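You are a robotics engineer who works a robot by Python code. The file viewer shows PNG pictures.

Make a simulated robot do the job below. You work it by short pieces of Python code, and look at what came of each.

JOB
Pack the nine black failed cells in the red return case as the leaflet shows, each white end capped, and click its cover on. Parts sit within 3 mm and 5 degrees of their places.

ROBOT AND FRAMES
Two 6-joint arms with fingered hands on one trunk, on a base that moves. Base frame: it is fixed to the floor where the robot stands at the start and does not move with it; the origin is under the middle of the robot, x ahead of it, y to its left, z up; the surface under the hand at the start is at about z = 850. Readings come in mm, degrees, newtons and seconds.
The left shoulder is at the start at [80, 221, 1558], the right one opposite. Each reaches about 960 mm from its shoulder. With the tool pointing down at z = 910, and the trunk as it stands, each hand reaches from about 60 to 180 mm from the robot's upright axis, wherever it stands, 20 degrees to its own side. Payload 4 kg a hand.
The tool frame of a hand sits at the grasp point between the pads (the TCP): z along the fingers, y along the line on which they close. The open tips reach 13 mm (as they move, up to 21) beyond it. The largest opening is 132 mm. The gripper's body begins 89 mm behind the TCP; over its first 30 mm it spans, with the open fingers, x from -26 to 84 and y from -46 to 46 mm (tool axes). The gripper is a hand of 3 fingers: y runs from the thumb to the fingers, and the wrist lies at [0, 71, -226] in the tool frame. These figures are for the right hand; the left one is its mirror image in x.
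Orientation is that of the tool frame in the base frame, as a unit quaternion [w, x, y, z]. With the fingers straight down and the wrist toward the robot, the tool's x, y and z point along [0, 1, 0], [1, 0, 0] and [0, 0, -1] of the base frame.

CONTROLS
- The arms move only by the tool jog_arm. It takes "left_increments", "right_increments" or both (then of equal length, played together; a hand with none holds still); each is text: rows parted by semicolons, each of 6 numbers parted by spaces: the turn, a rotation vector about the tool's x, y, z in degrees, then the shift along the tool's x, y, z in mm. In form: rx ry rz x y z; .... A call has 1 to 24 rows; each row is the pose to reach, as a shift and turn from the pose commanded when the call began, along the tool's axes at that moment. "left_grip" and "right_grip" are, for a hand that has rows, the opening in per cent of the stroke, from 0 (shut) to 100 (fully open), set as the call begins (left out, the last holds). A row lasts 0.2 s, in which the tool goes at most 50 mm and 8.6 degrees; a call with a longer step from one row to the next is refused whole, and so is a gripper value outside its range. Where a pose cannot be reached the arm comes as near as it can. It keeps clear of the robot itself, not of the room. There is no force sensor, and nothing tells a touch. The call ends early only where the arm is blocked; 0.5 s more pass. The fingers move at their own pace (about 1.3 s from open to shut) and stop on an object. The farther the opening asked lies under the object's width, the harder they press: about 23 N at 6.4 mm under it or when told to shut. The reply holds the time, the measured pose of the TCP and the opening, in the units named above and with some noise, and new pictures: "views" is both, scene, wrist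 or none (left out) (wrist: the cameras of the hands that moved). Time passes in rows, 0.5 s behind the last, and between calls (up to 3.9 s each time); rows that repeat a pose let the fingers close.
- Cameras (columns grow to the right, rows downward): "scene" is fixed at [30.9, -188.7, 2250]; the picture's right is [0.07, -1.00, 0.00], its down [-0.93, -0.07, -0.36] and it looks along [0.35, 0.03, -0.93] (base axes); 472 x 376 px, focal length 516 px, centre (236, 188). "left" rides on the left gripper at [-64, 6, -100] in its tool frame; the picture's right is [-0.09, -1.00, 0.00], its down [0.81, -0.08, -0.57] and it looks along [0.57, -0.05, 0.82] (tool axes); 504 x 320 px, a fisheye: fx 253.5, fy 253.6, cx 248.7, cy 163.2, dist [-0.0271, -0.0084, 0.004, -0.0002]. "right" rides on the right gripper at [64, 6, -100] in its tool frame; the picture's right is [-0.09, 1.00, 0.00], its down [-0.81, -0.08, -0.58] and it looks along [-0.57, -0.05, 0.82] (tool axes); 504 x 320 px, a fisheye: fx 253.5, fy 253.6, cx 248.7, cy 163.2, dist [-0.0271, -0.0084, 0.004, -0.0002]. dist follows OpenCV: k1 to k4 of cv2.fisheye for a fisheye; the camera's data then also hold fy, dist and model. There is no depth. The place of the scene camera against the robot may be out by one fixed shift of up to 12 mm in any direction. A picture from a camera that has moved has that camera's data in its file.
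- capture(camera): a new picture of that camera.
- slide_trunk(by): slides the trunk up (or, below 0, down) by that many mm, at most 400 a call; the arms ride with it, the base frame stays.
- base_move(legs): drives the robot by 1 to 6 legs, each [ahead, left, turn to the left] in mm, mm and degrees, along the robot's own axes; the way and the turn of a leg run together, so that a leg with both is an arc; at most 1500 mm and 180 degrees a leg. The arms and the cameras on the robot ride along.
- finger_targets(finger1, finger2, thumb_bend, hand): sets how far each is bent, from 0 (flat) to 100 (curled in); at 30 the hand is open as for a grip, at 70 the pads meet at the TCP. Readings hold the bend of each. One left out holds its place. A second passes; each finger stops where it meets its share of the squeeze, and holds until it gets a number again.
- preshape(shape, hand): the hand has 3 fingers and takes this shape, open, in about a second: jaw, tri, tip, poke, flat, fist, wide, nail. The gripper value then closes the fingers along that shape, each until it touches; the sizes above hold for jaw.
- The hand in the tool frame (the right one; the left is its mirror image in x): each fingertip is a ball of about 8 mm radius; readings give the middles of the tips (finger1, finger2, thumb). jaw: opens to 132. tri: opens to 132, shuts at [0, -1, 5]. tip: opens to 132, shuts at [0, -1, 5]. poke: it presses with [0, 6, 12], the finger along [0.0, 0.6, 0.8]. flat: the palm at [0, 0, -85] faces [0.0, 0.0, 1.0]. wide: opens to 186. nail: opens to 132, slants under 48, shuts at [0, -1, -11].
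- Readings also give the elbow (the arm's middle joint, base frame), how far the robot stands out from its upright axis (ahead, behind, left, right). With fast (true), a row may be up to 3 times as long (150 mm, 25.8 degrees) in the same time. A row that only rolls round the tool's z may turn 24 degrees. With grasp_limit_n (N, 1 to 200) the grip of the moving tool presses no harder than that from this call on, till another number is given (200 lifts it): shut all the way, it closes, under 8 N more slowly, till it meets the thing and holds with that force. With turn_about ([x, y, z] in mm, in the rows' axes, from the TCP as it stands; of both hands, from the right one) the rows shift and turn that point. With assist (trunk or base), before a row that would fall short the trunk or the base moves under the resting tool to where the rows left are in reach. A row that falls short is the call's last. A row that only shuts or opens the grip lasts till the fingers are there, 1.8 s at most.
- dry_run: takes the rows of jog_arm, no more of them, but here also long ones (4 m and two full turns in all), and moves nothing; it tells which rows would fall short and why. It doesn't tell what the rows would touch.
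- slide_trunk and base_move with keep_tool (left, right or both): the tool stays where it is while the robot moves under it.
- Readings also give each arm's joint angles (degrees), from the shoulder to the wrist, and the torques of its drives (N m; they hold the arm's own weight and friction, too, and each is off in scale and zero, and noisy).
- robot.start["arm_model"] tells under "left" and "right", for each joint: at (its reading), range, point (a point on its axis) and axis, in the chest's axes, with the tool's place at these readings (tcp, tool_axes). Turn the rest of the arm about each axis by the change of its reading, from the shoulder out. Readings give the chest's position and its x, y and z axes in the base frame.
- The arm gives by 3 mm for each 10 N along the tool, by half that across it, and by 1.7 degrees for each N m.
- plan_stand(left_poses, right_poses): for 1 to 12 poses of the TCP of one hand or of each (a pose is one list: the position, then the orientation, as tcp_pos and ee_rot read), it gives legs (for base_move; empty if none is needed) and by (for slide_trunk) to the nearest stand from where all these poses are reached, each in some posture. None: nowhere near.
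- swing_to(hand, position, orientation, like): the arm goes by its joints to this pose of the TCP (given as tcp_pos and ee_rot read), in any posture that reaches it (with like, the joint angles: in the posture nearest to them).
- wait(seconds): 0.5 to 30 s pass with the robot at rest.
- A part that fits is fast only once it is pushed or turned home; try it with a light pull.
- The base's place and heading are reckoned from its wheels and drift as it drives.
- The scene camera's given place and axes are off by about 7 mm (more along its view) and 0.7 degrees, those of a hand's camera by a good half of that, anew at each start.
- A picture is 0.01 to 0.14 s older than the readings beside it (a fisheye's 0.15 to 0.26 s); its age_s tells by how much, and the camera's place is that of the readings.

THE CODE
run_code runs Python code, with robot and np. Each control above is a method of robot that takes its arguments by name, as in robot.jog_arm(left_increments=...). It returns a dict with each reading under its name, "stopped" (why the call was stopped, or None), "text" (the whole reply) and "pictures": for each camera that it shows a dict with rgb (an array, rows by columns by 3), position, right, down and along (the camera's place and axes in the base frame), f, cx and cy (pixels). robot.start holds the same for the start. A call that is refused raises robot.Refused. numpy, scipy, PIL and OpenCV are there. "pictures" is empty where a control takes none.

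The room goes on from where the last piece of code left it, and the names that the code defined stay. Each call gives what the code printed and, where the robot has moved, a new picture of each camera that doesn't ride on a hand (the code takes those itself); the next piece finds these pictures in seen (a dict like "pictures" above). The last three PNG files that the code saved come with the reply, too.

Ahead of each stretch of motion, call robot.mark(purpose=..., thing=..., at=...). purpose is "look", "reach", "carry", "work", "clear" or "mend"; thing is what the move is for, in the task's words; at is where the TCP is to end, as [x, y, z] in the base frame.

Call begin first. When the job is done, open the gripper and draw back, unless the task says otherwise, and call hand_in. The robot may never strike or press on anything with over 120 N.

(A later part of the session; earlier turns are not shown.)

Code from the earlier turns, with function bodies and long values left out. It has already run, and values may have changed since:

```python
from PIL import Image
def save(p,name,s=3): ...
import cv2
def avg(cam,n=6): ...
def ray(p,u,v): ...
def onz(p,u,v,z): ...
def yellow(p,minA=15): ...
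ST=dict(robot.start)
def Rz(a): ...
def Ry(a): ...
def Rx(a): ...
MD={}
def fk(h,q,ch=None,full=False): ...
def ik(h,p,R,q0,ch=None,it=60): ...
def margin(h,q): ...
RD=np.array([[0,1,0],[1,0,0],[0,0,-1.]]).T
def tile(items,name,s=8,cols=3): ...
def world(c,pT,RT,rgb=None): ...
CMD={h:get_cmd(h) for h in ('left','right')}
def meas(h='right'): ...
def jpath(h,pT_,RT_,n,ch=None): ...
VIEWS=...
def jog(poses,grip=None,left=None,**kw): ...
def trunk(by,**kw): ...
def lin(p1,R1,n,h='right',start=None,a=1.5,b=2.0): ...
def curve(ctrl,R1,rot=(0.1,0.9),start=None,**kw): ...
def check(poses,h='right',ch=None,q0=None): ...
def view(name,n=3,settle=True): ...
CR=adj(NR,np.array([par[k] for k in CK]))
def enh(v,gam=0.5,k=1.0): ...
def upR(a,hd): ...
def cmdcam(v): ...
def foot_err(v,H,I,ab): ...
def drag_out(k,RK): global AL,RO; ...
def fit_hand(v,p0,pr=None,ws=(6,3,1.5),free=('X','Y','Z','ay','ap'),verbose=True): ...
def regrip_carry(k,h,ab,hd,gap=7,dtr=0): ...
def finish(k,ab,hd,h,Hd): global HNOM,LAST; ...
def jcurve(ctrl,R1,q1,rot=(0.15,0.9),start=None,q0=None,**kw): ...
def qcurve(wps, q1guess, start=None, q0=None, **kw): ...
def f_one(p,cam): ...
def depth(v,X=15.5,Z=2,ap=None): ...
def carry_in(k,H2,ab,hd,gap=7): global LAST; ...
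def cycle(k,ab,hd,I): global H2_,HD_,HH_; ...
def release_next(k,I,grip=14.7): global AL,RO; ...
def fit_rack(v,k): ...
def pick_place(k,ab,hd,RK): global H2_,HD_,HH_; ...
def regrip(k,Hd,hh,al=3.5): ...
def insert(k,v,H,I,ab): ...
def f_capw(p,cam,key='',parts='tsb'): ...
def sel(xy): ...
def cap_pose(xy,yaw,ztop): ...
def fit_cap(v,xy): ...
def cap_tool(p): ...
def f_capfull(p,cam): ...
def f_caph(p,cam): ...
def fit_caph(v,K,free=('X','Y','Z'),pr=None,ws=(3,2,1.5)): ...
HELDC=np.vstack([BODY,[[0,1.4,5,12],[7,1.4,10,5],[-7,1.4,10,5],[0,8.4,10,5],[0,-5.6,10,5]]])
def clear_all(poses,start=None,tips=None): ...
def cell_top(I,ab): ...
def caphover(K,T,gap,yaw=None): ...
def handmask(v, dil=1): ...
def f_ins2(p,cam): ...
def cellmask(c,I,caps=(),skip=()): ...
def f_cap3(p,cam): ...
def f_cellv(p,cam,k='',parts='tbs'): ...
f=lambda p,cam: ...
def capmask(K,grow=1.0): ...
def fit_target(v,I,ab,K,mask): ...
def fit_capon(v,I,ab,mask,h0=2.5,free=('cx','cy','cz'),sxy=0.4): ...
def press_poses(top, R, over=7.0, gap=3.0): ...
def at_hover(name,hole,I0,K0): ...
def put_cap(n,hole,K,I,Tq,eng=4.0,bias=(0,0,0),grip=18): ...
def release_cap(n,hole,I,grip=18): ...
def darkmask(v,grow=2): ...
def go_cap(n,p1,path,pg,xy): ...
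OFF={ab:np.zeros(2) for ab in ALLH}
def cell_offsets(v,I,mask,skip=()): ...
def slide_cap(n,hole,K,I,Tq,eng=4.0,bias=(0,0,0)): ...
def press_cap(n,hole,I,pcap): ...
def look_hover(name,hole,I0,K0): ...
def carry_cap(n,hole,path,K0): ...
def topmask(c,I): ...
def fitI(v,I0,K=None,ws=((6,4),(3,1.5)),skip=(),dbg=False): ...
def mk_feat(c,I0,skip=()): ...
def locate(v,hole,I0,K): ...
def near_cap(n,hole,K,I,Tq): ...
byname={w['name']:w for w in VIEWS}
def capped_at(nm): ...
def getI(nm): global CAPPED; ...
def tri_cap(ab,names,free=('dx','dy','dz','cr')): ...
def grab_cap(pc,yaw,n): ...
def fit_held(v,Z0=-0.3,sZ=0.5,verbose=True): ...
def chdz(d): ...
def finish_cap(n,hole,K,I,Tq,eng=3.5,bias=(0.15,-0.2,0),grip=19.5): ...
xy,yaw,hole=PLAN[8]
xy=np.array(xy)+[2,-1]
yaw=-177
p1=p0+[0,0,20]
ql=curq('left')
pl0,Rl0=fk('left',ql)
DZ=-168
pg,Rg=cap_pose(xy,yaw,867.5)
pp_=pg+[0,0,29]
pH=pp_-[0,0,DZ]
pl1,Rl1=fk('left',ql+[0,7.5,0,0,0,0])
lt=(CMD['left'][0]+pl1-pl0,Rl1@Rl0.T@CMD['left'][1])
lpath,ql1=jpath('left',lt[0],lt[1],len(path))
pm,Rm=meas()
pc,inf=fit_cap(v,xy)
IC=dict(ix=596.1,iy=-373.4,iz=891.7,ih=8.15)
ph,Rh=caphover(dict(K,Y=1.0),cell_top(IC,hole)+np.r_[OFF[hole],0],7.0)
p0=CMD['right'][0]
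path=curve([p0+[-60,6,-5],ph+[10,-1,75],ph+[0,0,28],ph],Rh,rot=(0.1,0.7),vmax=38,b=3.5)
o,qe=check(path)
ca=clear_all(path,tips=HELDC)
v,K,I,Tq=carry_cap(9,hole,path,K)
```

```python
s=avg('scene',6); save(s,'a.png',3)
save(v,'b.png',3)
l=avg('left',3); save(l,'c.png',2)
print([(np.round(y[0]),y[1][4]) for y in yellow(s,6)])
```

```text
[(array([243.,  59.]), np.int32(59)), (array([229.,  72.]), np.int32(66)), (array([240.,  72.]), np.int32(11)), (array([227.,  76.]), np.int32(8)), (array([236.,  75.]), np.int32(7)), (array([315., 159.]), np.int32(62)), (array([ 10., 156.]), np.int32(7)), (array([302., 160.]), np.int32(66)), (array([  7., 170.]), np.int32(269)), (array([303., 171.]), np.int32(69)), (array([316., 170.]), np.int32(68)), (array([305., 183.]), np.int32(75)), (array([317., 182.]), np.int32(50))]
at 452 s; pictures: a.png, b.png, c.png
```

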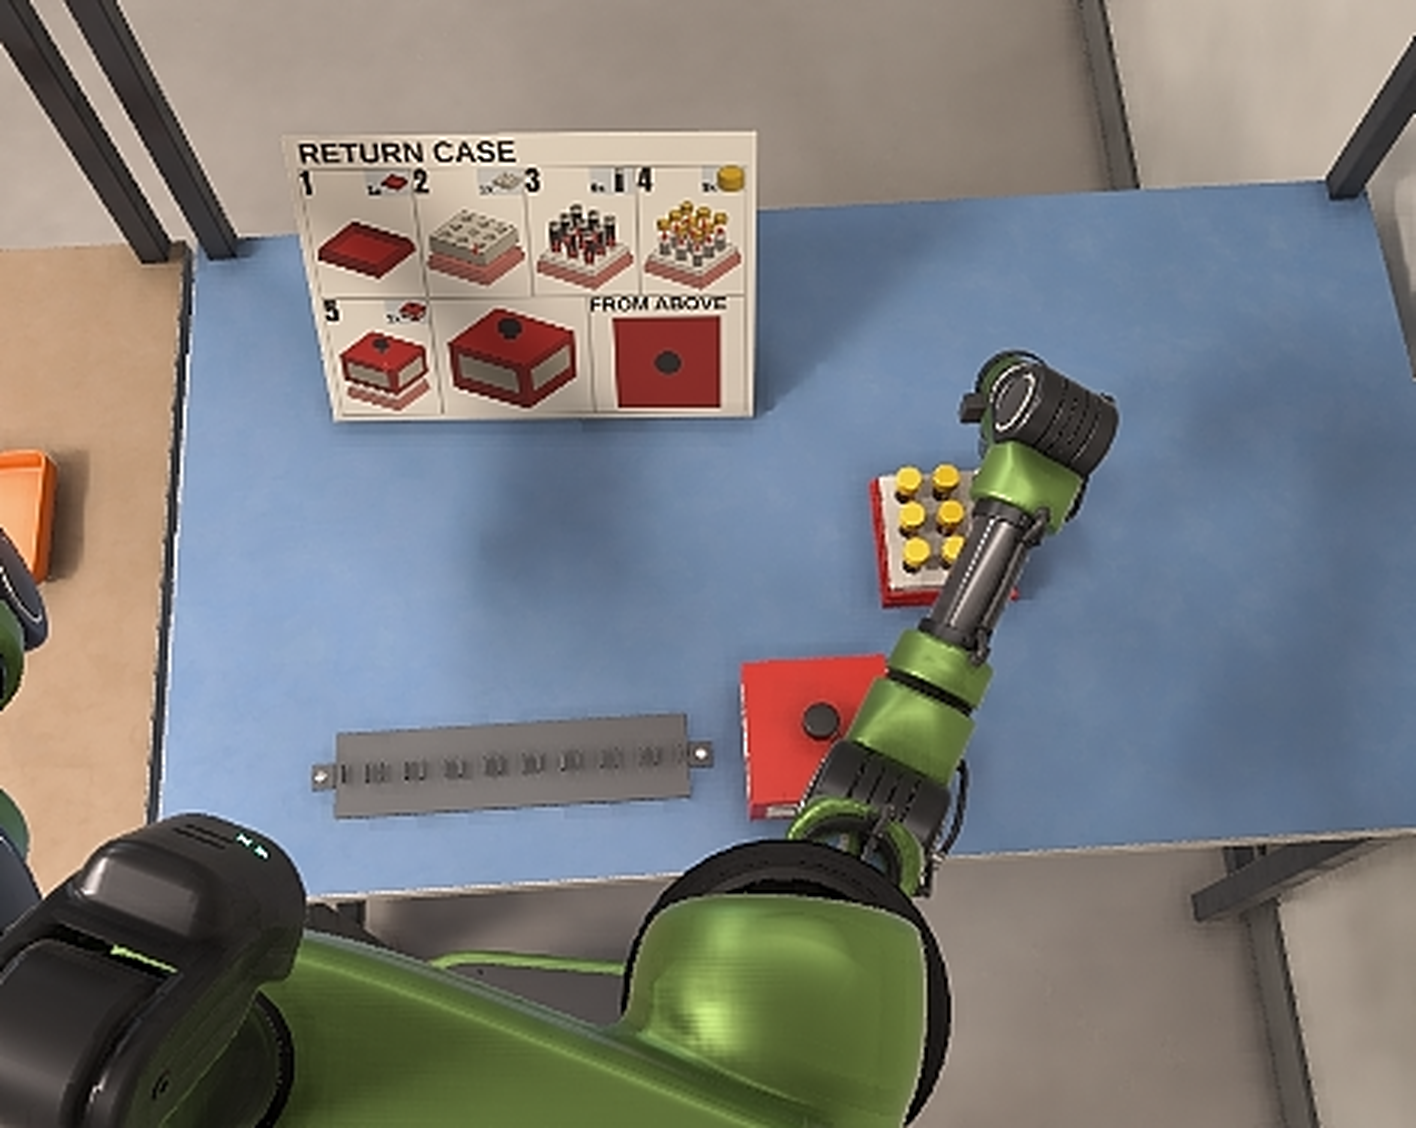

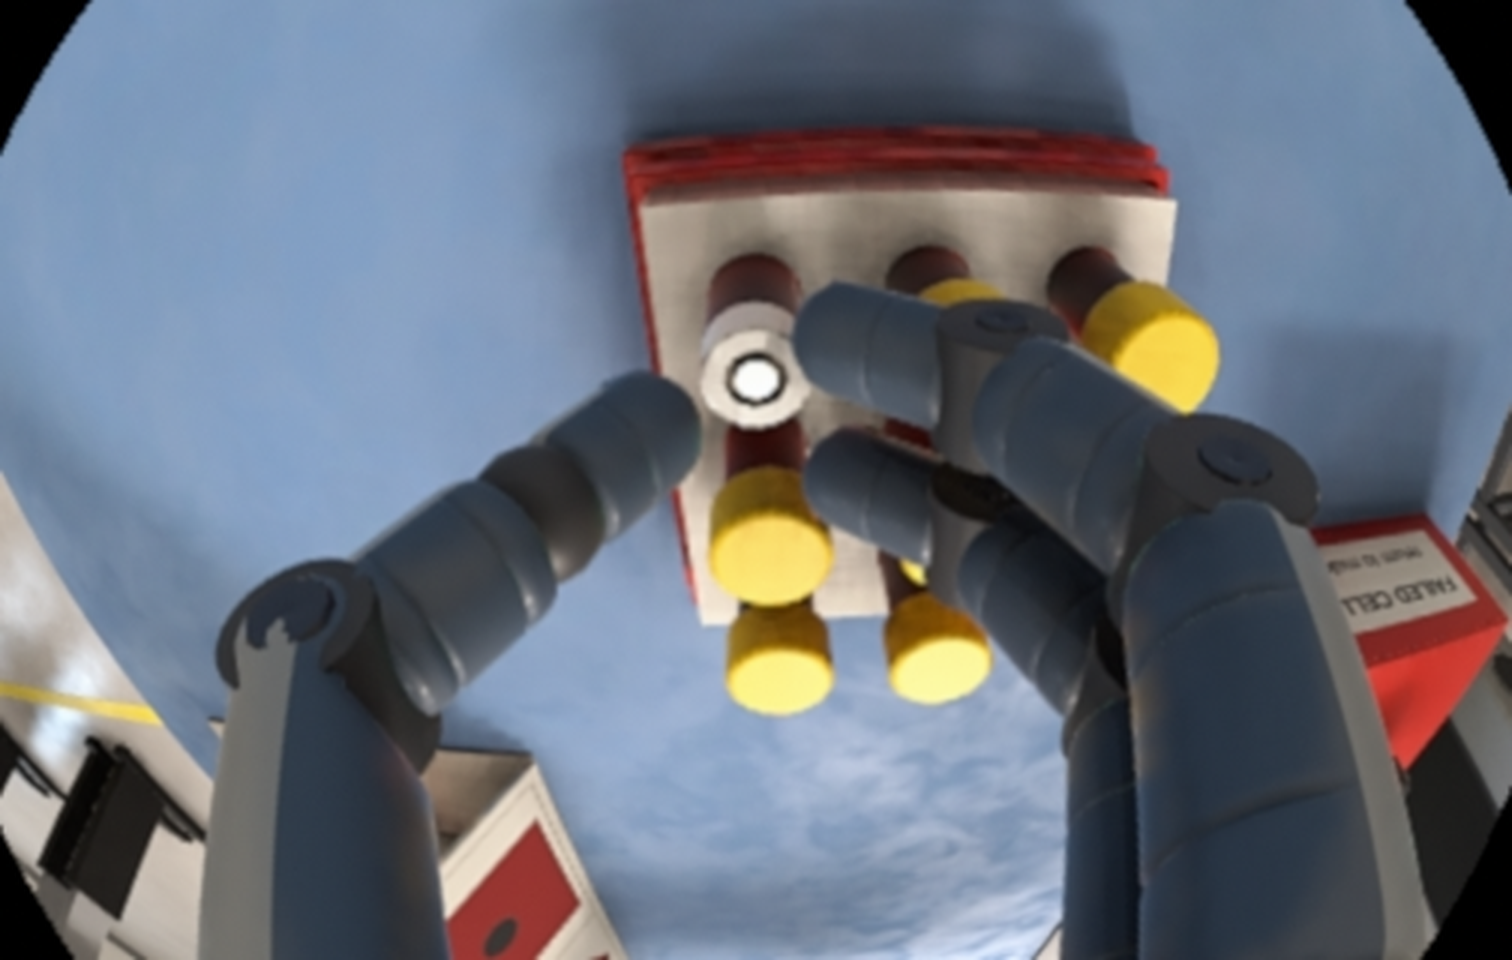

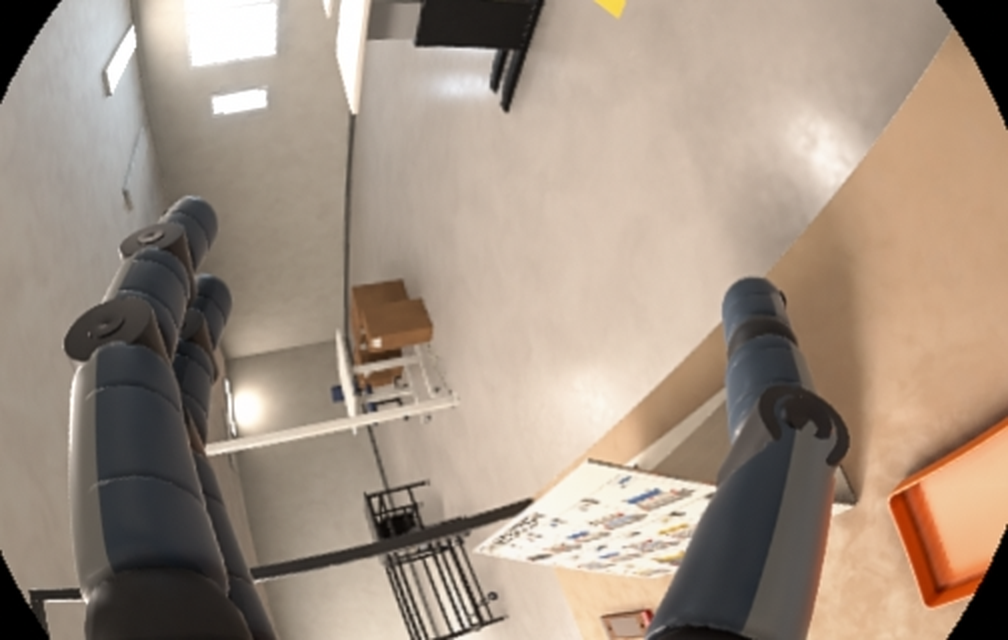

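```python
s=avg('scene',12)
s0=robot.start['pictures']['scene']['rgb'].astype(float)
def yel(im): 
    im=np.asarray(im,float); y=np.minimum(im[...,0],im[...,1]*1.15)-im[...,2]; return y
Y=yel(s['rgb']); Y0=yel(s0)
d=Y-cv2.medianBlur(Y.astype(np.float32),5); 
D=np.clip((Y-Y0)*4+100,0,255).astype(np.uint8)
Image.fromarray(cv2.resize(D,None,fx=3,fy=3,interpolation=cv2.INTER_NEAREST)).save('a.png')
vv=avg('right',12)
Yr=yel(vv['rgb']); Image.fromarray(cv2.resize(np.clip(Yr*2.5+110,0,255).astype(np.uint8),None,fx=3,fy=3,interpolation=cv2.INTER_NEAREST)).save('b.png')
save(byname['C9hi'] if 'C9hi' in byname else [w for w in VIEWS if w['name']=='C9hi'][0],'c.png',3)
print(robot.start['text'][:3000])
```

```text
t: 0.0
left_tcp_pos: [600.8, 220.7, 942.4]
left_ee_rot: [0.0, 0.707, 0.707, 0.0]
left_grip_width: 132.1
left_shape: jaw
left_bend: [30.0, 30.0, 30.0]
left_fingertips: [[-11.9, 73.9, 4.9], [11.4, 73.6, 4.6], [0.0, -75.7, 4.0]]
left_joint angles: [0.0, 38.8, 0.0, 37.2, 0.0, -115.8, 0.0]
left_joint torques: [-1.27, 20.96, -2.25, 6.78, 0.23, -0.36, 0.1]
left_elbow: [343.5, 221.3, 1287.6]
right_tcp_pos: [600.0, -220.2, 943.0]
right_ee_rot: [0.0, 0.707, 0.707, -0.001]
right_grip_width: 132.0
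right_shape: jaw
right_bend: [30.0, 30.0, 30.0]
right_fingertips: [[12.7, 74.1, 5.8], [-12.0, 74.0, 5.5], [0.2, -75.4, 4.2]]
right_joint angles: [0.0, 38.8, 0.0, 37.3, 0.0, -115.9, 0.0]
right_joint torques: [-0.34, 23.25, -2.3, 5.87, 0.2, -0.63, -0.18]
right_elbow: [346.9, -220.1, 1291.5]
trunk travel left (down, up): [-811.0, 29.0]
robot x, y, heading: [1.6, -0.5, 0.0]
stands out: [726.0, 290.0, 293.0, 293.0]
chest position: [5.5, -0.9, 1558.7]
chest axes: [[1.0, 0.0, -0.0036], [0.0, 1.0, 0.0], [0.0036, 0.0, 1.0]]
at 452 s; pictures: a.png, b.png, c.png
```

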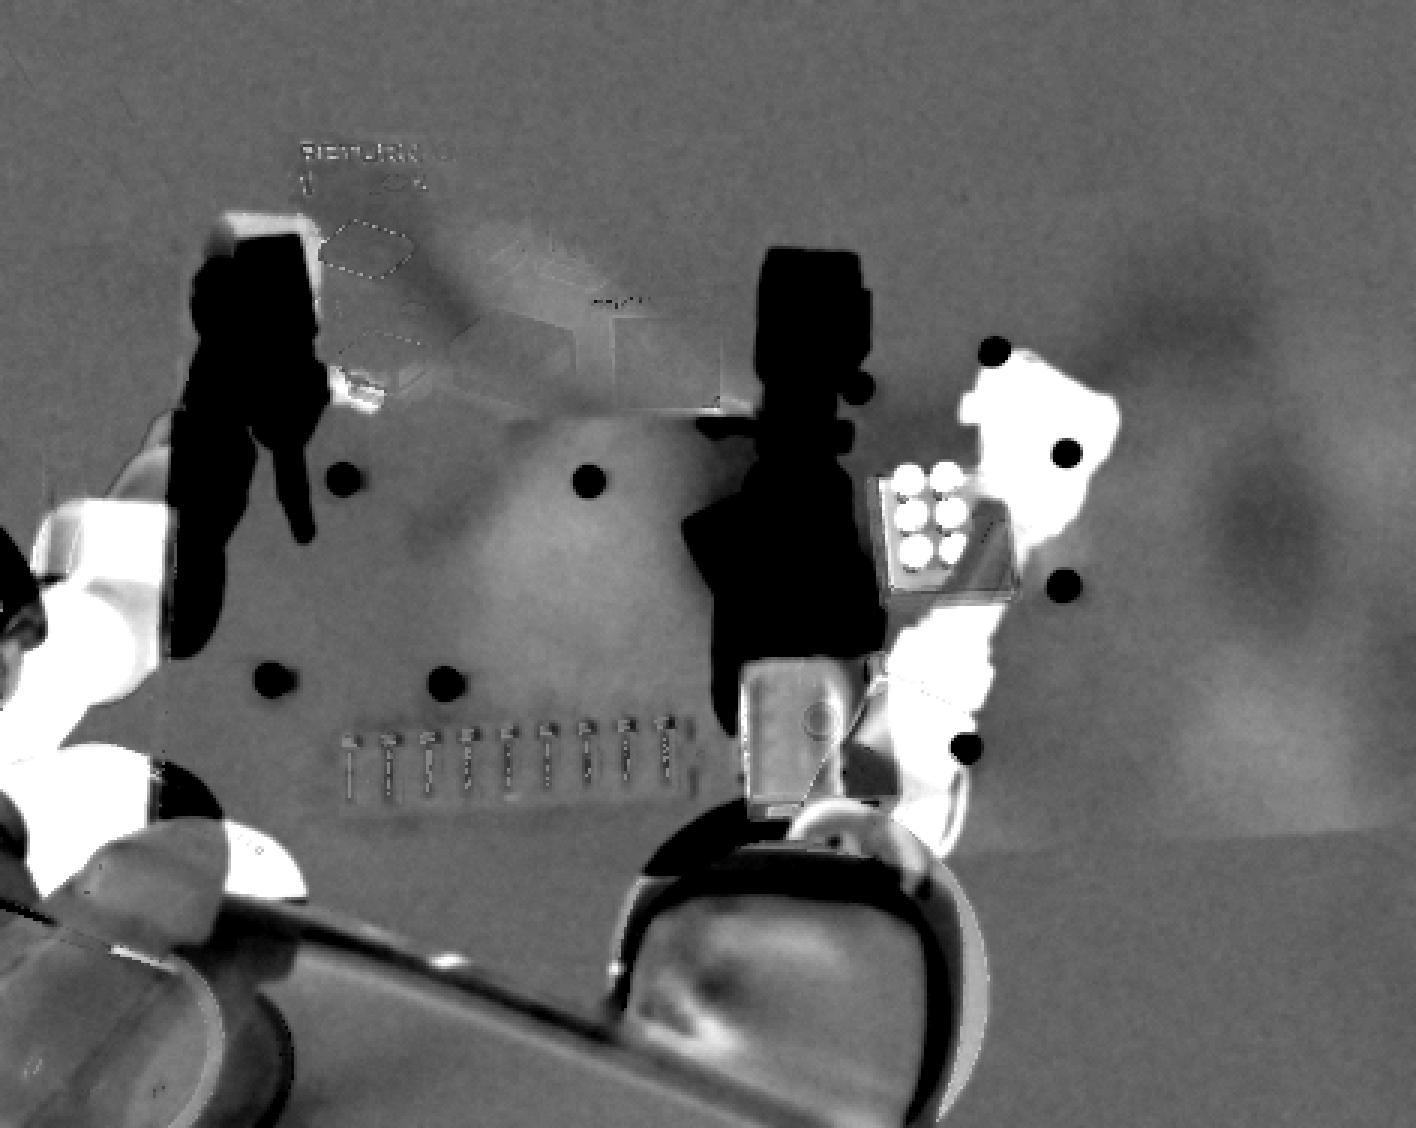

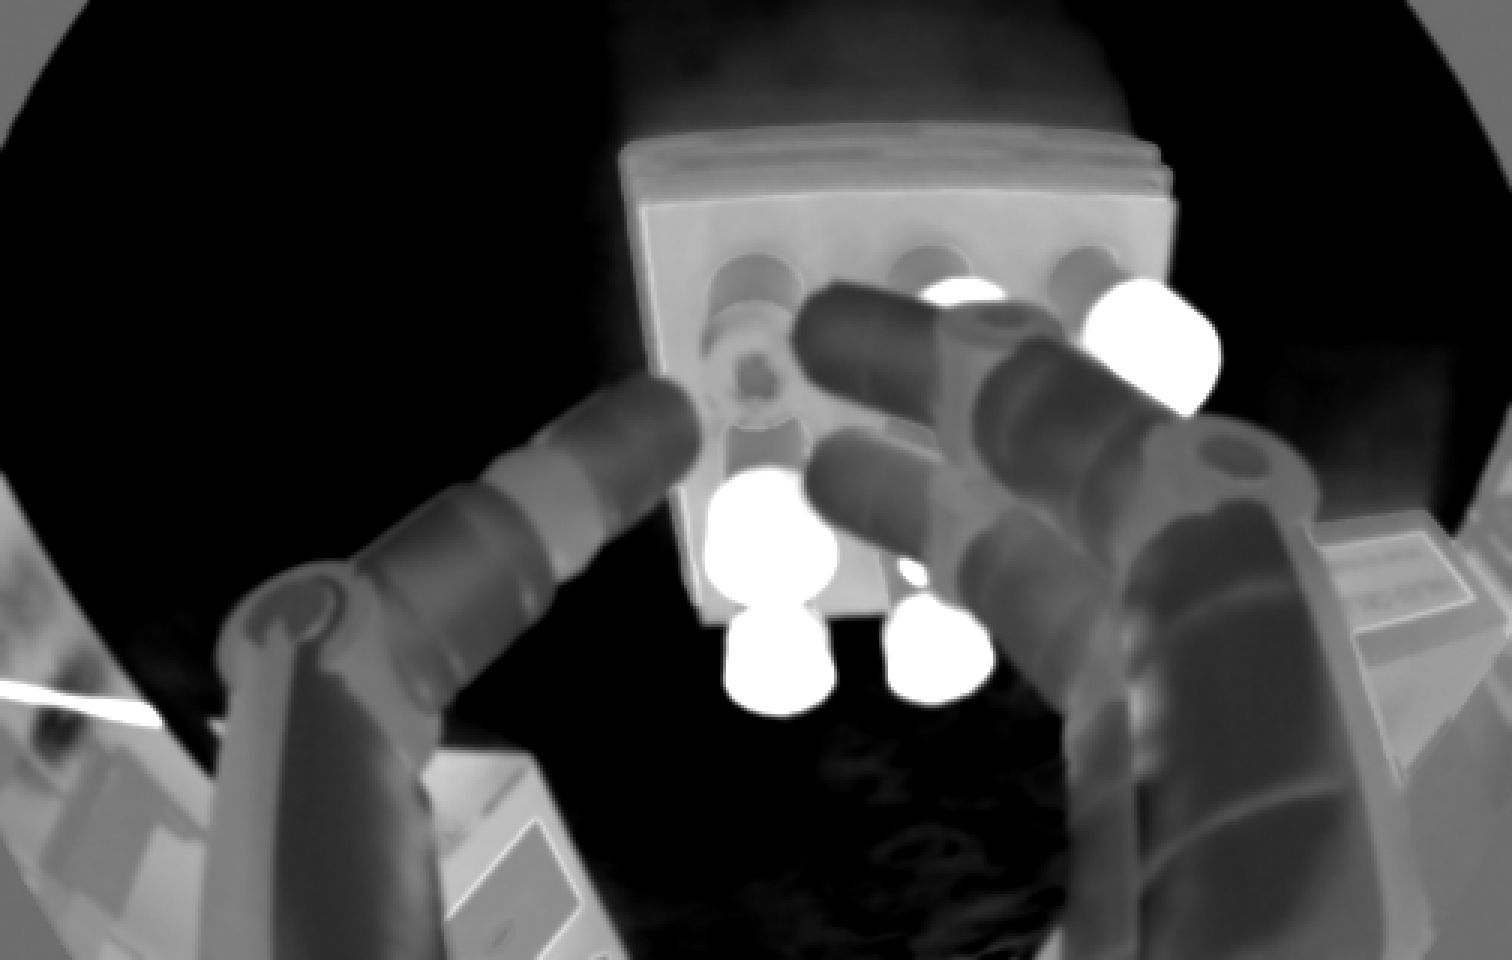

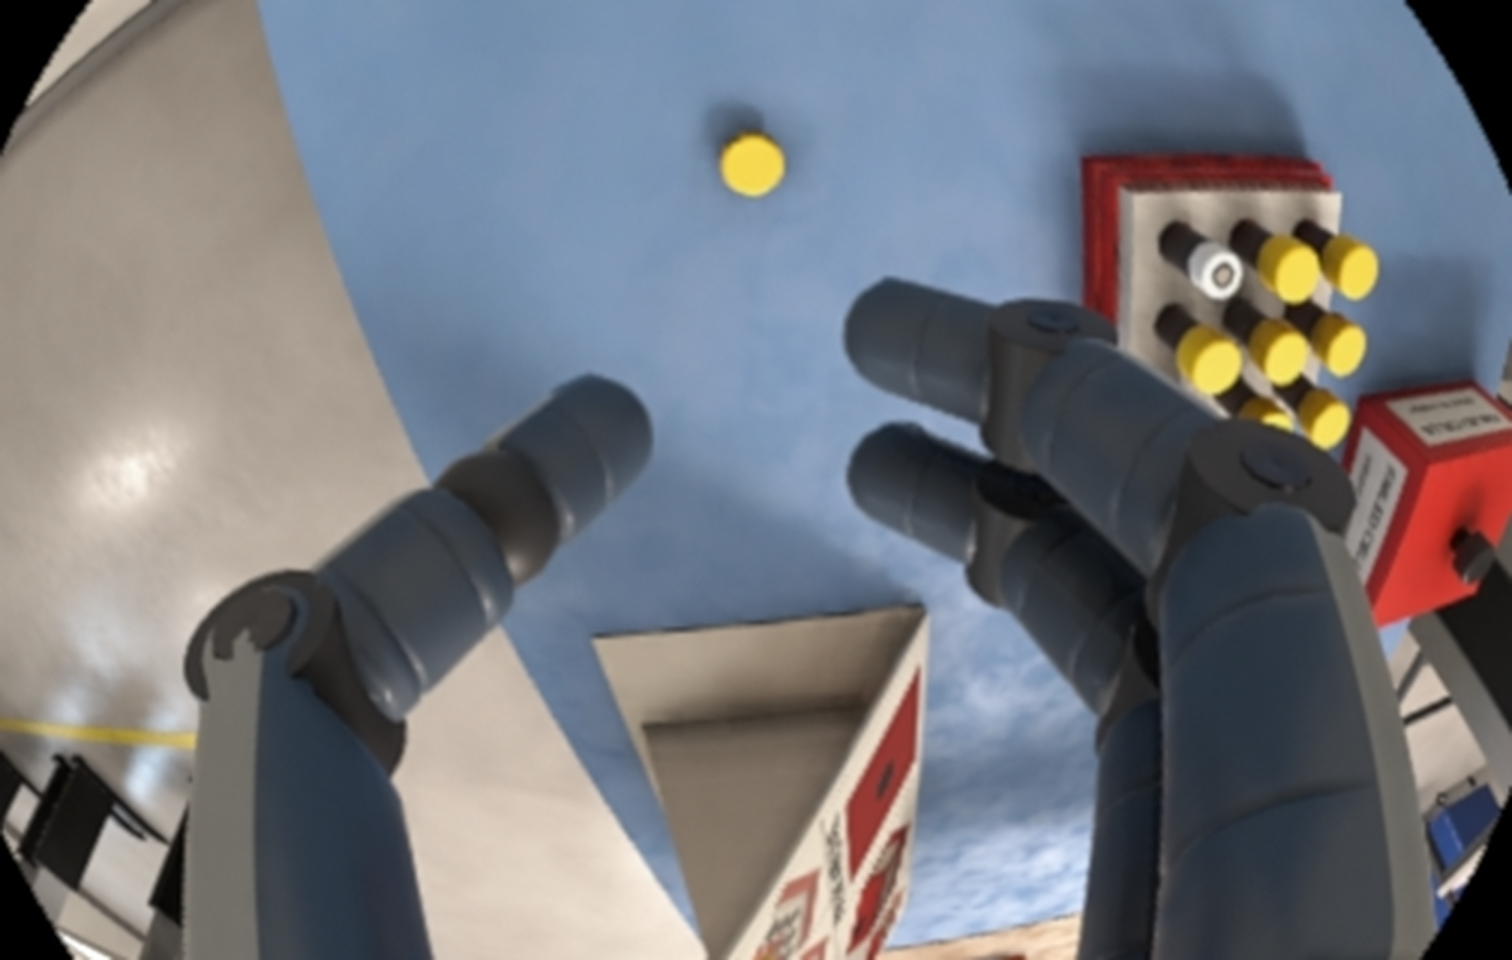

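```python
print('table corners (scene)',[onz(s,u/3,v_/3,850).round() for u,v_ in [(190,240),(1365,180),(160,900),(1416,828),(1416,370),(1340,195),(222,255)]])
b=onz(l,530/2,503/2,850); d=ray(l,35/2,595/2); t=np.linalg.norm(b[:2]-l['position'][:2])/np.linalg.norm(d[:2]); print('side table post',b.round(),'top',(l['position']+t*d).round())
print('floor seen by scene',[onz(s,u/3,v_/3,0).round() for u,v_ in [(800,205),(1300,180),(1080,0),(1135,188),(1416,0),(1400,300),(1000,860),(1416,1128),(1275,900),(1320,1128)]])
def Rlook(yaw,pitch,roll): return Rx(roll)@Ry(-pitch)@Rz(yaw)@RD
for tcp,pit,rol in [((900,-430,1130),25,-15),((960,-430,1130),30,-15),((1000,-420,1130),35,-15),((1020,-420,1150),40,-15)]:
    R=Rlook(-175,pit,rol); q,e=ik('right',np.array(tcp,float),R,[18,60,35,15,-30,155]); cam=world(CR,np.array(tcp,float),R)
    print(tcp,pit,q.round(),round(e,1),margin('right',q).min().round(),'cam',cam['position'].round(),cam['along'].round(2))
```

```text
table corners (scene) [array([885., 419., 850.]), array([1050., -817.,  850.]), array([206., 315., 850.]), array([ 353., -810.,  850.]), array([ 824., -851.,  850.]), array([1029., -789.,  850.]), array([870., 382., 850.])]
side table post [ 704. 1668.  850.] top [ 689. 1668. 2171.]
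floor seen by scene [array([1548., -235.,    0.]), array([ 1661., -1088.,     0.]), array([2018., -716.,    0.]), array([1624., -805.,    0.]), array([ 2062., -1320.,     0.]), array([ 1436., -1239.,     0.]), array([ 457., -582.,    0.]), array([  133., -1150.,     0.]), array([ 429., -976.,    0.]), array([  124., -1019.,     0.])]
(900, -430, 1130) 25 [ 14.  59.  37.  18. -33. 141.] 0.0 31.0 cam [ 863. -461. 1223.] [ 0.34  0.37 -0.86]
(960, -430, 1130) 30 [ 14.  61.  31.  21. -23. 138.] 33.2 29.0 cam [ 916. -462. 1220.] [ 0.4   0.38 -0.83]
(1000, -420, 1130) 35 [ 13.  61.  30.   6. -16. 154.] 76.5 18.0 cam [ 949. -453. 1216.] [ 0.46  0.39 -0.79]
(1020, -420, 1150) 40 [ 13.  71.   9. 120.  -9.  39.] 68.4 7.0 cam [ 963. -455. 1232.] [ 0.52  0.4  -0.75]
at 452 s; pictures: none, as the robot has not moved
```

```python
p0,Rh=CMD['right']
pL=np.array([885,-420,1120.]); RL=Rlook(-175,22,-8)
path=curve([p0+[0,0,50],pL+[-110,5,-25],pL],RL,rot=(0.25,0.95),vmax=44)
o,qe=check(path); ca=clear_all(path); print(o.round(0).T,qe,ca.round(1))
assert o[:,3].min()>8 and o[:,4].max()<0.5 and o[:,5:7].min()>40
robot.mark(purpose='mend',thing='yellow cap 9 (lost from the grip)',at=[float(x) for x in pL])
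jog(path,grip=55)
v=view('L1',n=6); save(v,'a.png',3)
s=avg('scene',4); save(s,'b.png',3)
```

```text
[[ 640.  655.  683.  714.  746.  779.  815.  853.  877.  885.]
 [-404. -405. -407. -410. -412. -414. -416. -418. -420. -420.]
 [ 958.  985. 1014. 1039. 1060. 1079. 1096. 1111. 1118. 1120.]
 [  24.   22.   21.   21.   21.   22.   23.   24.   26.   27.]
 [   0.    0.    0.    0.    0.    0.    0.    0.    0.    0.]
 [ 147.  148.  155.  161.  169.  179.  195.  226.  259.  273.]
 [ 229.  231.  231.  230.  228.  226.  225.  228.  229.  229.]
 [  96.  123.  152.  175.  194.  212.  227.  241.  248.  250.]] [ 15.28  57.62  39.67  21.05 -38.28 144.97] [11.2 23.8 50.1 81.3 99.  99.  99.  99.  99.  99. ]
t 455.2 tcp [ 887.  -420.4 1120.2] meas-cmd [ 2.  -0.4  0.2] [-0.2   0.13 -0.07] w 72.5 q [ 15.4  56.2  42.9  20.3 -39.9 145.8] chest 1463.9
at 456 s; pictures: scene, a.png, b.png
```

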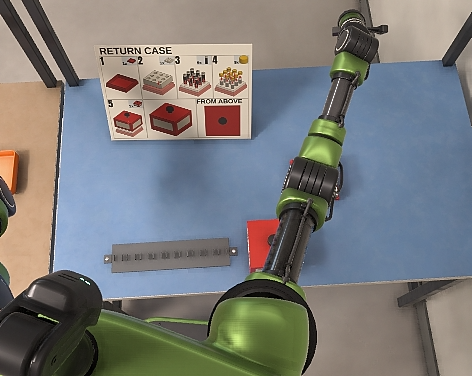

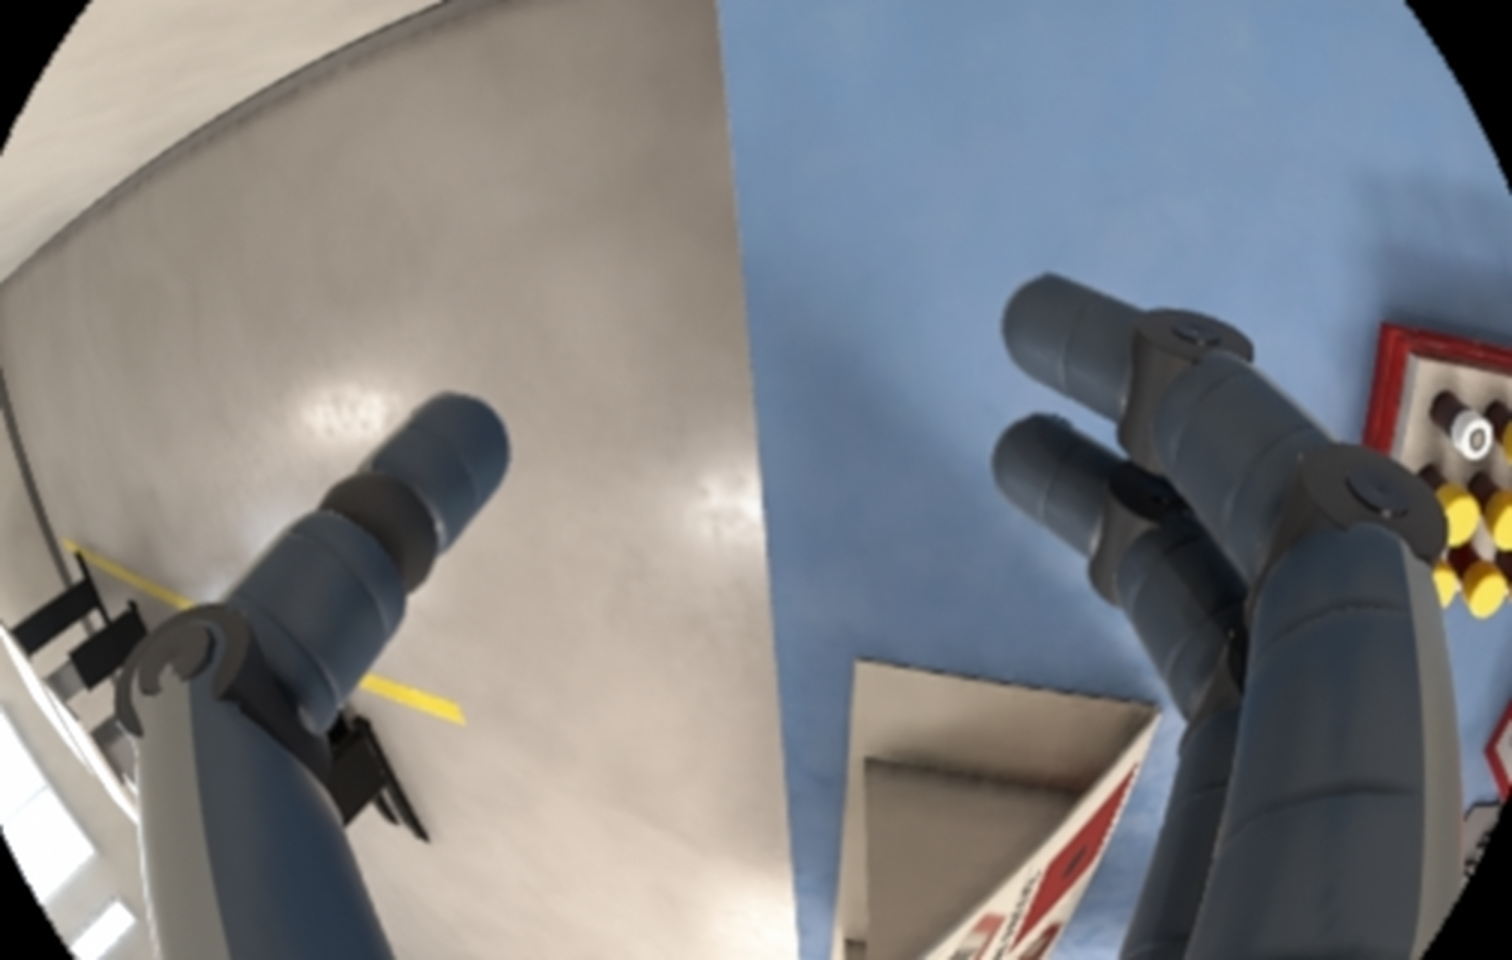

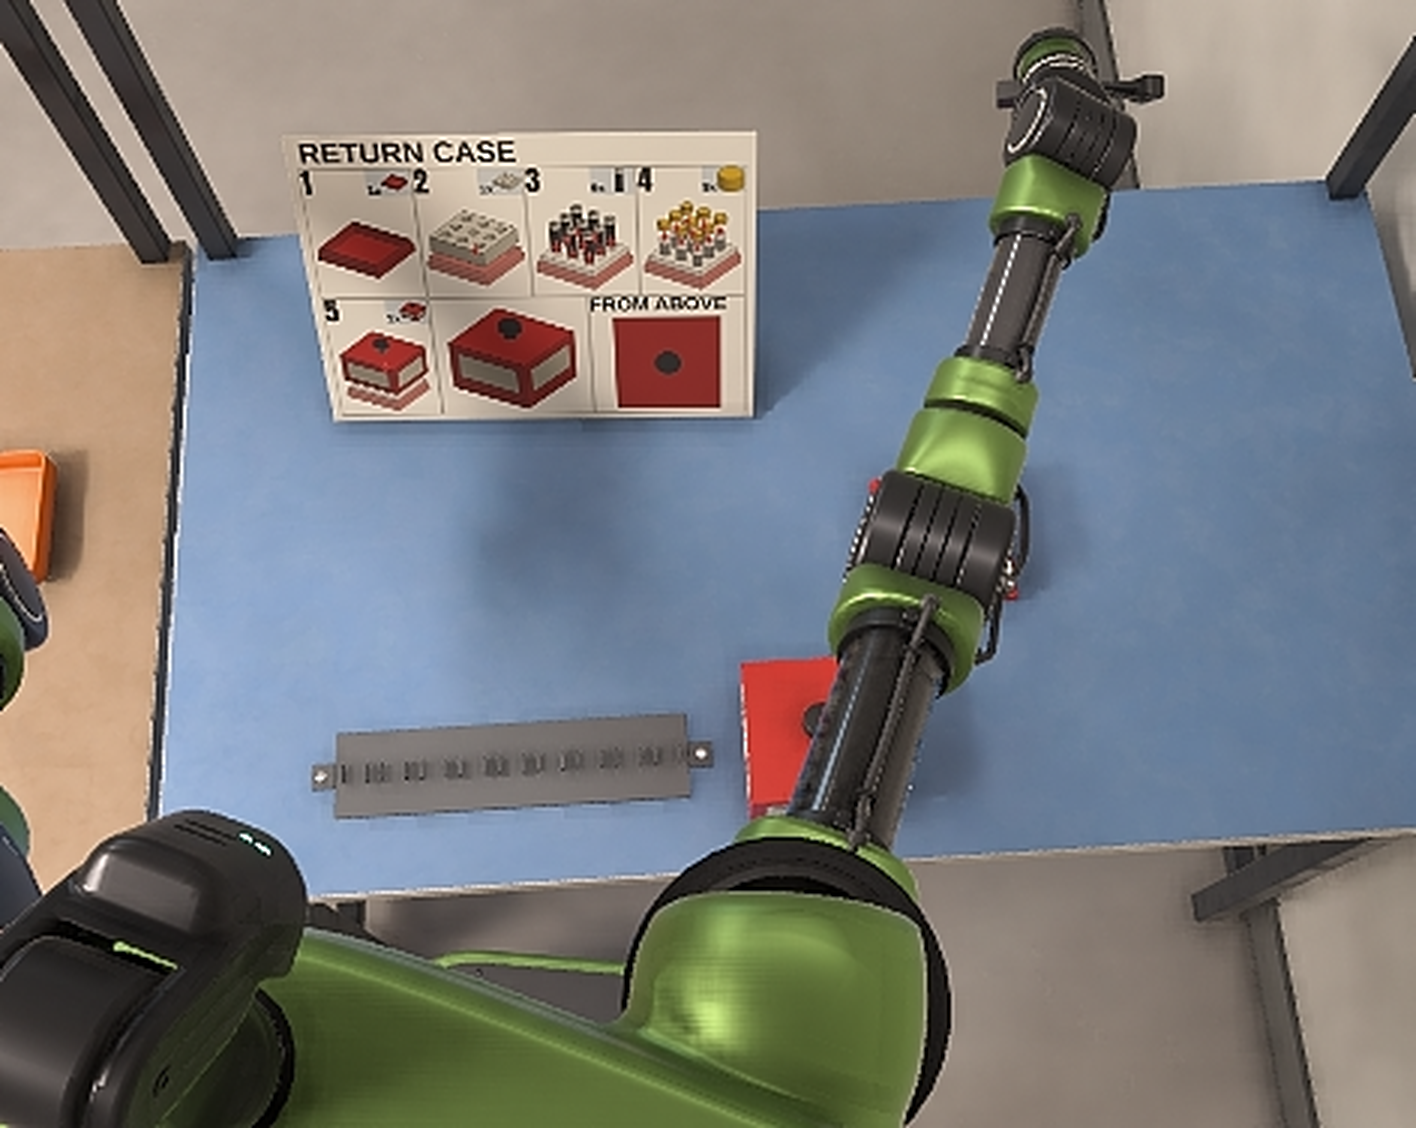

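```python
for w in VIEWS:
    try:
        c_=cmdcam(w)
    except Exception as e:
        print(w['name'],'no cmd'); continue
    if c_['along'][0]<-0.35 or c_['along'][2]>-0.7: print(w['name'],c_['position'].round(),c_['along'].round(2),end=' | ')
byname={w['name']:w for w in VIEWS}
ims=[np.clip(enh(byname[n],0.7)['rgb'],0,255).astype(np.uint8) for n in ['C3','C4','C5','C2']]+[robot.start['pictures'][k]['rgb'] for k in ('left','right')]
out=np.vstack([np.hstack(ims[0:2]),np.hstack(ims[2:4]),np.hstack(ims[4:6])])
Image.fromarray(cv2.resize(out,None,fx=1.5,fy=1.5,interpolation=cv2.INTER_CUBIC)).save('a.png')
print(MD['right']['rng'],robot.start['arm_model']['right'])
print(ST['text'] if 'text' in ST else '')
```

```text
A [ 611. -176. 1038.] [-0.52 -0.26 -0.81] | B [ 611. -176. 1003.] [-0.52 -0.26 -0.81] | C [ 611. -178.  975.] [-0.52 -0.26 -0.81] | D [ 612. -177.  979.] [-0.52 -0.26 -0.81] | E [ 651. -371. 1012.] [-0.58 -0.04 -0.81] | F [ 650. -366. 1006.] [-0.58 -0.04 -0.81] | F2 [ 650. -366. 1006.] [-0.58 -0.04 -0.81] | F3 [ 650. -366. 1006.] [-0.58 -0.04 -0.81] | G [ 650. -368.  998.] [-0.58 -0.04 -0.81] | H [ 650. -368.  980.] [-0.58 -0.04 -0.81] | P1 [ 449. -117.  990.] [-0.74 -0.06 -0.67] | G1 [ 450. -125.  954.] [-0.73 -0.   -0.68] | H1 [ 450. -125.  954.] [-0.73 -0.   -0.68] | G1b [ 450. -125.  950.] [-0.73 -0.   -0.68] | H1b [ 450. -125.  950.] [-0.73 -0.   -0.68] | L1 [ 450. -125.  974.] [-0.73 -0.   -0.68] | P1c [ 450. -125.  974.] [-0.73 -0.   -0.68] | G1c [ 446. -114.  953.] [-0.7  -0.08 -0.71] | H1c [ 446. -114.  953.] [-0.7  -0.08 -0.71] | L1c [ 446. -114.  968.] [-0.7  -0.08 -0.71] | P1d [ 446. -114.  968.] [-0.7  -0.08 -0.71] | P1e [ 446. -114.  968.] [-0.7  -0.08 -0.71] | P1f [ 450. -139.  965.] [-0.7  -0.04 -0.71] | G1g [ 445. -119.  956.] [-0.69 -0.05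 -0.72] | D1g [ 468. -115.  956.] [-0.69 -0.05 -0.72] | G1h [ 470. -117.  951.] [-0.69 -0.03 -0.72] | H1h [ 470. -117.  951.] [-0.69 -0.03 -0.72] | L1h [ 470. -117.  957.] [-0.69 -0.03 -0.72] | L1i [ 470. -117.  957.] [-0.69 -0.03 -0.72] | V1 [ 554. -370. 1025.] [ 0.63  0.35 -0.7 ] | P2 [440. -83. 976.] [-0.69 -0.05 -0.72] | D2 [465. -79. 957.] [-0.69 -0.05 -0.72] | P3 [435. -47. 976.] [-0.69 -0.05 -0.72] | D3 [459. -43. 957.] [-0.69 -0.05 -0.72] | P4 [430. -11. 976.] [-0.69 -0.05 -0.72] | D4 [454.  -8. 956.] [-0.69 -0.05 -0.72] | P5 [425.  24. 976.] [-0.69 -0.05 -0.72] | D5 [449.  27. 957.] [-0.69 -0.05 -0.72] | V5 [ 518. -412. 1014.] [ 0.63  0.35 -0.69] | F5e [ 550. -203. 1010.] [ 0.72  0.16 -0.68] | V5 [ 512. -414. 1005.] [ 0.69  0.36 -0.63] | V5c [ 513. -414.  994.] [ 0.68  0.36 -0.64] | V5d [ 513. -414.  971.] [ 0.68  0.36 -0.64] | V5e [ 513. -414.  971.] [ 0.68  0.36 -0.64] | P6 [419.  60. 976.] [-0.69 -0.05 -0.72] | P6b [419.  60. 976.] [-0.69 -0.05 -0.72] | D6 [444.  65. 956.] [-0.69 -0.05 -0.72] | G6 [442.  61. 953.] [-0.67 -0.02 -0.74] | H6 [442.  61. 953.] [-0.67 -0.02 -0.74] | L6 [442.  61. 964.] [-0.67 -0.02 -0.74] | V6 [ 521. -447. 1010.] [ 0.66  0.34 -0.67] | P7 [414.  95. 976.] [-0.69 -0.05 -0.72] | D7 [439.  99. 957.] [-0.69 -0.05 -0.72] | G7 [432.  96. 957.] [-0.63 -0.03 -0.77] | H7 [432.  96. 957.] [-0.63 -0.03 -0.77] | L7 [432.  96. 968.] [-0.63 -0.03 -0.77] | V7 [ 473. -383. 1008.] [ 0.68  0.36 -0.64] | V7c [ 473. -383.  996.] [ 0.68  0.36 -0.63] | V7d [ 473. -383.  971.] [ 0.68  0.36 -0.63] | P8 [409. 131. 976.] [-0.69 -0.05 -0.72] | D8 [434. 133. 955.] [-0.69 -0.05 -0.72] | G8 [427. 130. 957.] [-0.63 -0.03 -0.77] | H8 [427. 130. 957.] [-0.63 -0.03 -0.77] | L8 [427. 130. 968.] [-0.63 -0.03 -0.77] | V8 [ 477. -415. 1009.] [ 0.69  0.33 -0.64] | V8c [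 478. -416.  996.] [ 0.69  0.33 -0.64] | V8d [ 477. -416.  972.] [ 0.69  0.33 -0.64] | P9 [404. 167. 976.] [-0.69 -0.05 -0.72] | D9 [428. 169. 957.] [-0.69 -0.05 -0.72] | G9 [422. 166. 957.] [-0.63 -0.03 -0.77] | H9 [422. 166. 957.] [-0.63 -0.03 -0.77] | L9 [422. 166. 968.] [-0.63 -0.03 -0.77] | V9 [ 482. -449. 1006.] [ 0.7   0.32 -0.64] | V9c [ 482. -450.  995.] [ 0.7   0.32 -0.64] | V9d [ 482. -450.  972.] [ 0.7   0.32 -0.64] | C3 [465.  62. 983.] [-0.51  0.29 -0.81] | C3h [462.  62. 957.] [-0.51  0.29 -0.81] | C4 [460. 229. 983.] [-0.54  0.23 -0.81] | C4h [454. 231. 958.] [-0.54  0.23 -0.81] | C5 [654. 181. 984.] [-0.43  0.4  -0.81] | C5h [653. 182. 959.] [-0.43  0.4  -0.81] | C5h2 [653. 182. 959.] [-0.43  0.4  -0.81] | C5h3 [653. 182. 959.] [-0.43  0.4  -0.81] | C6 [662. -67. 984.] [-0.35  0.47 -0.81] | C6h [665. -67. 958.] [-0.35  0.47 -0.81] | [[-107.  107.]
 [ -66.  124.]
 [   2.  147.]
 [-164.  164.]
 [-115.  115.]
 [-172.  172.]] {'at': [0.0, 38.76, 0.0, 37.32, 0.0, -115.94, 0.0], 'range': [[-107.0, 107.0], [-66.0, 124.0], [0.0, 0.0], [2.0, 147.0], [-164.0, 164.0], [-115.0, 115.0], [-172.0, 172.0]], 'point': [[74.0, -220.8, 104.0], [74.4, -220.8, 0.4], [145.2, -220.8, -87.1], [339.7, -220.8, -267.3], [437.0, -220.8, -330.1], [663.0, -220.8, -385.3], [618.3, -220.8, -439.1]], 'axis': [[0.0036, 0.0, -1.0], [0.0, -1.0, 0.0], [0.0, 0.0, 0.0], [0.0, -1.0, 0.0], [0.9715, 0.0, -0.2371], [0.0, -1.0, 0.0001], [-0.6382, 0.0, -0.7699]], 'slides': [False, False, False, False, False, False, False], 'tcp': [593.6, -220.8, -611.3], 'tool_axes': [[0.0, 1.0, -0.0001], [1.0, 0.0, 0.006], [0.006, -0.0001, -1.0]]}
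t: 455.7
left_tcp_pos: [747.5, 605.3, 1249.6]
left_ee_rot: [0.274, 0.419, 0.725, 0.474]
left_grip_width: 132.1
left_shape: jaw
left_bend: [30.0, 30.0, 30.0]
left_fingertips: [[-11.9, 73.9, 4.9], [11.4, 73.6, 4.6], [0.0, -75.7, 4.0]]
left_joint angles: [30.0, 45.4, 0.0, 82.5, 0.2, -101.4, 0.0]
left_joint torques: [-1.13, 23.48, -2.31, 7.7, 0.24, 0.79, 0.12]
left_elbow: [338.1, 368.2, 1227.4]
right_tcp_pos: [887.0, -420.4, 1119.9]
right_ee_rot: [-0.076, 0.731, -0.652, 0.187]
right_grip_width: 72.5
right_shape: jaw
right_bend: [48.0, 48.0, 48.0]
right_fingertips: [[11.8, 43.9, 4.8], [-12.0, 44.4, 5.6], [0.3, -45.1, 3.5]]
right_joint angles: [15.4, 56.2, 0.0, 42.9, 20.3, -39.9, 145.8]
right_joint torques: [-0.94, 28.58, -2.45, 7.09, 0.28, 0.54, -0.15]
right_elbow: [401.2, -309.5, 1285.5]
trunk travel left (down, up): [-718.0, 122.0]
robot x, y, heading: [1.6, -0.5, 0.0]
stands out: [941.0, 290.0, 643.0, 494.0]
chest position: [5.9, 1.1, 1463.9]
chest axes: [[1.0, 0.0, -0.0039], [0.0, 1.0, -0.0004], [0.0039, 0.0004, 1.0]]
at 456 s; pictures: a.png
```

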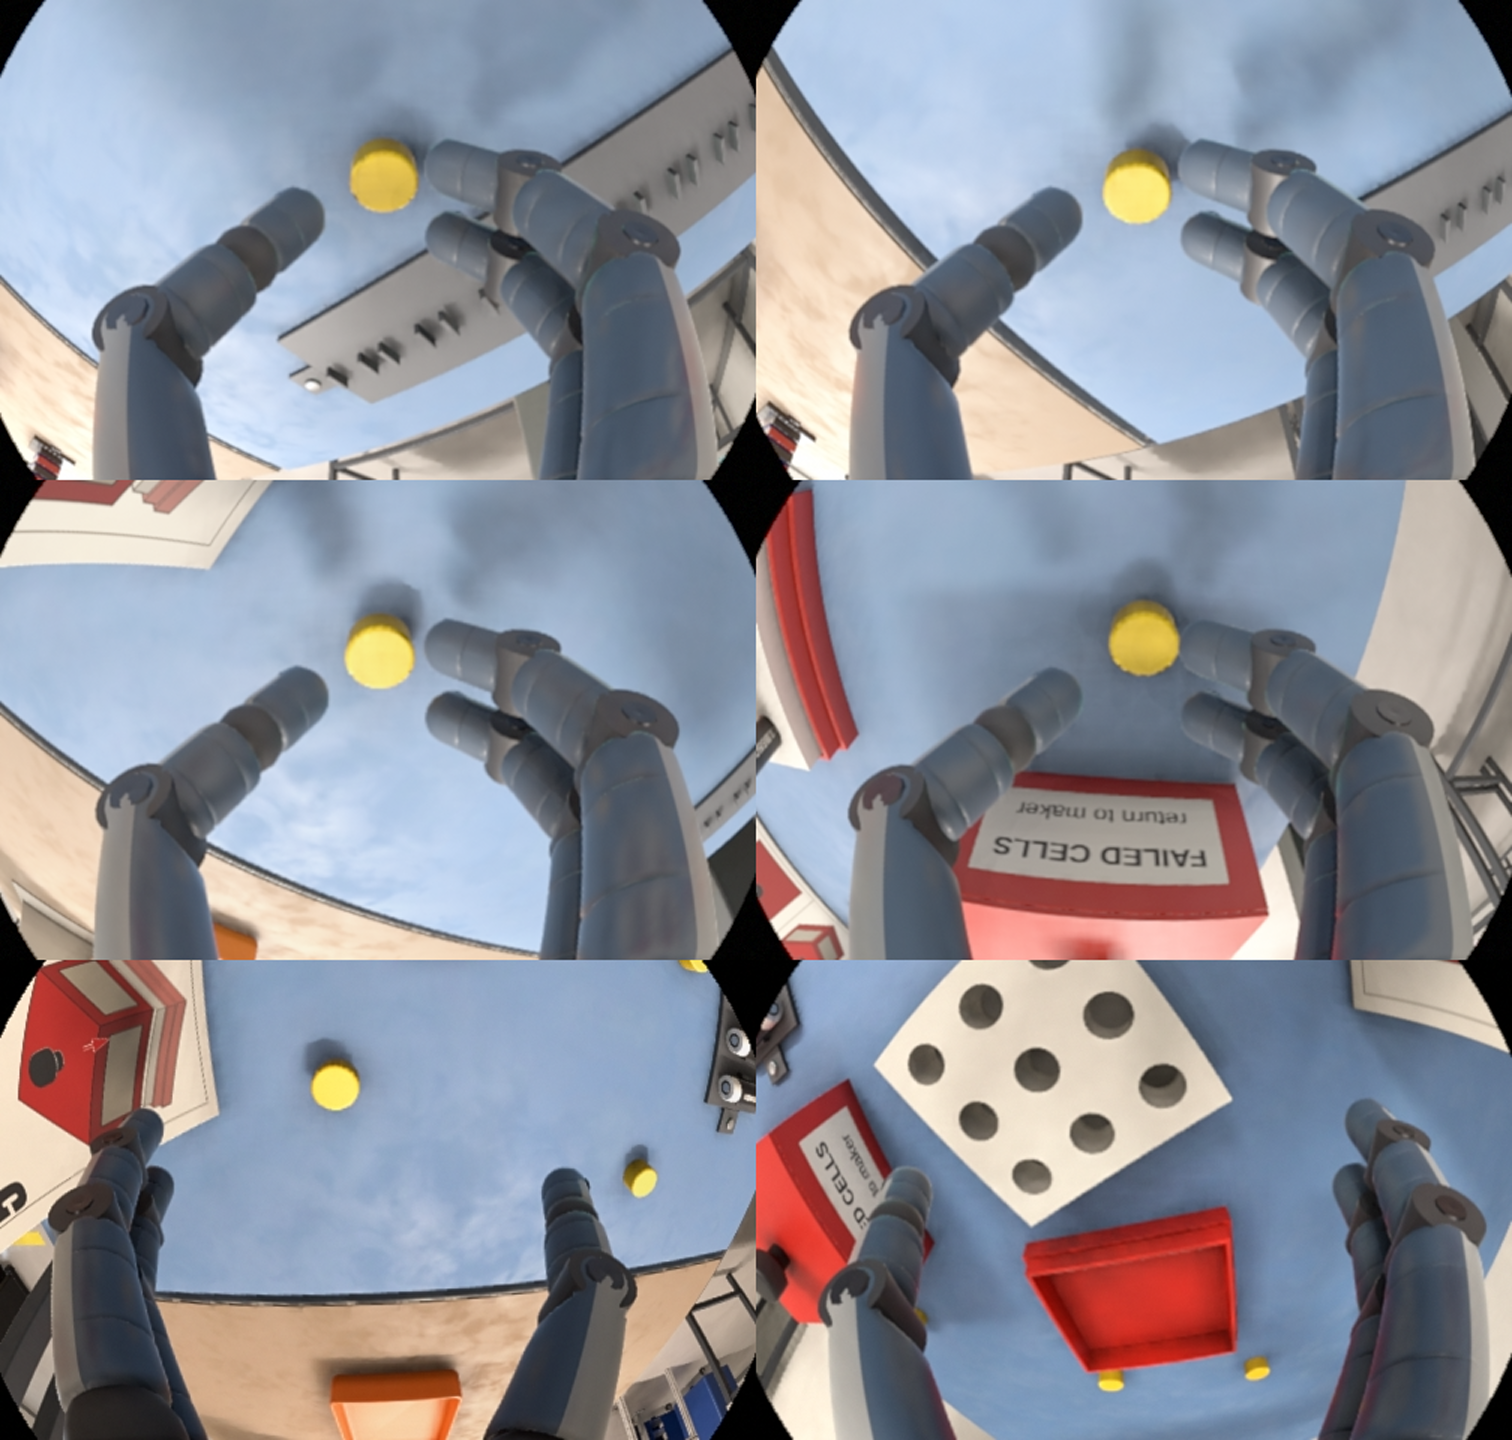

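```python
ims=[np.clip(enh(byname[n],0.7)['rgb'],0,255).astype(np.uint8) for n in ['P1','P9']]
out=np.vstack(ims)
Image.fromarray(cv2.resize(out,None,fx=2.3,fy=2.3,interpolation=cv2.INTER_CUBIC)).save('a.png')
ims=[np.clip(enh(byname[n],0.7)['rgb'],0,255).astype(np.uint8) for n in ['P5','C2']]
out=np.vstack(ims)
Image.fromarray(cv2.resize(out,None,fx=2.3,fy=2.3,interpolation=cv2.INTER_CUBIC)).save('b.png')
```

```text
at 456 s; pictures: a.png, b.png
```

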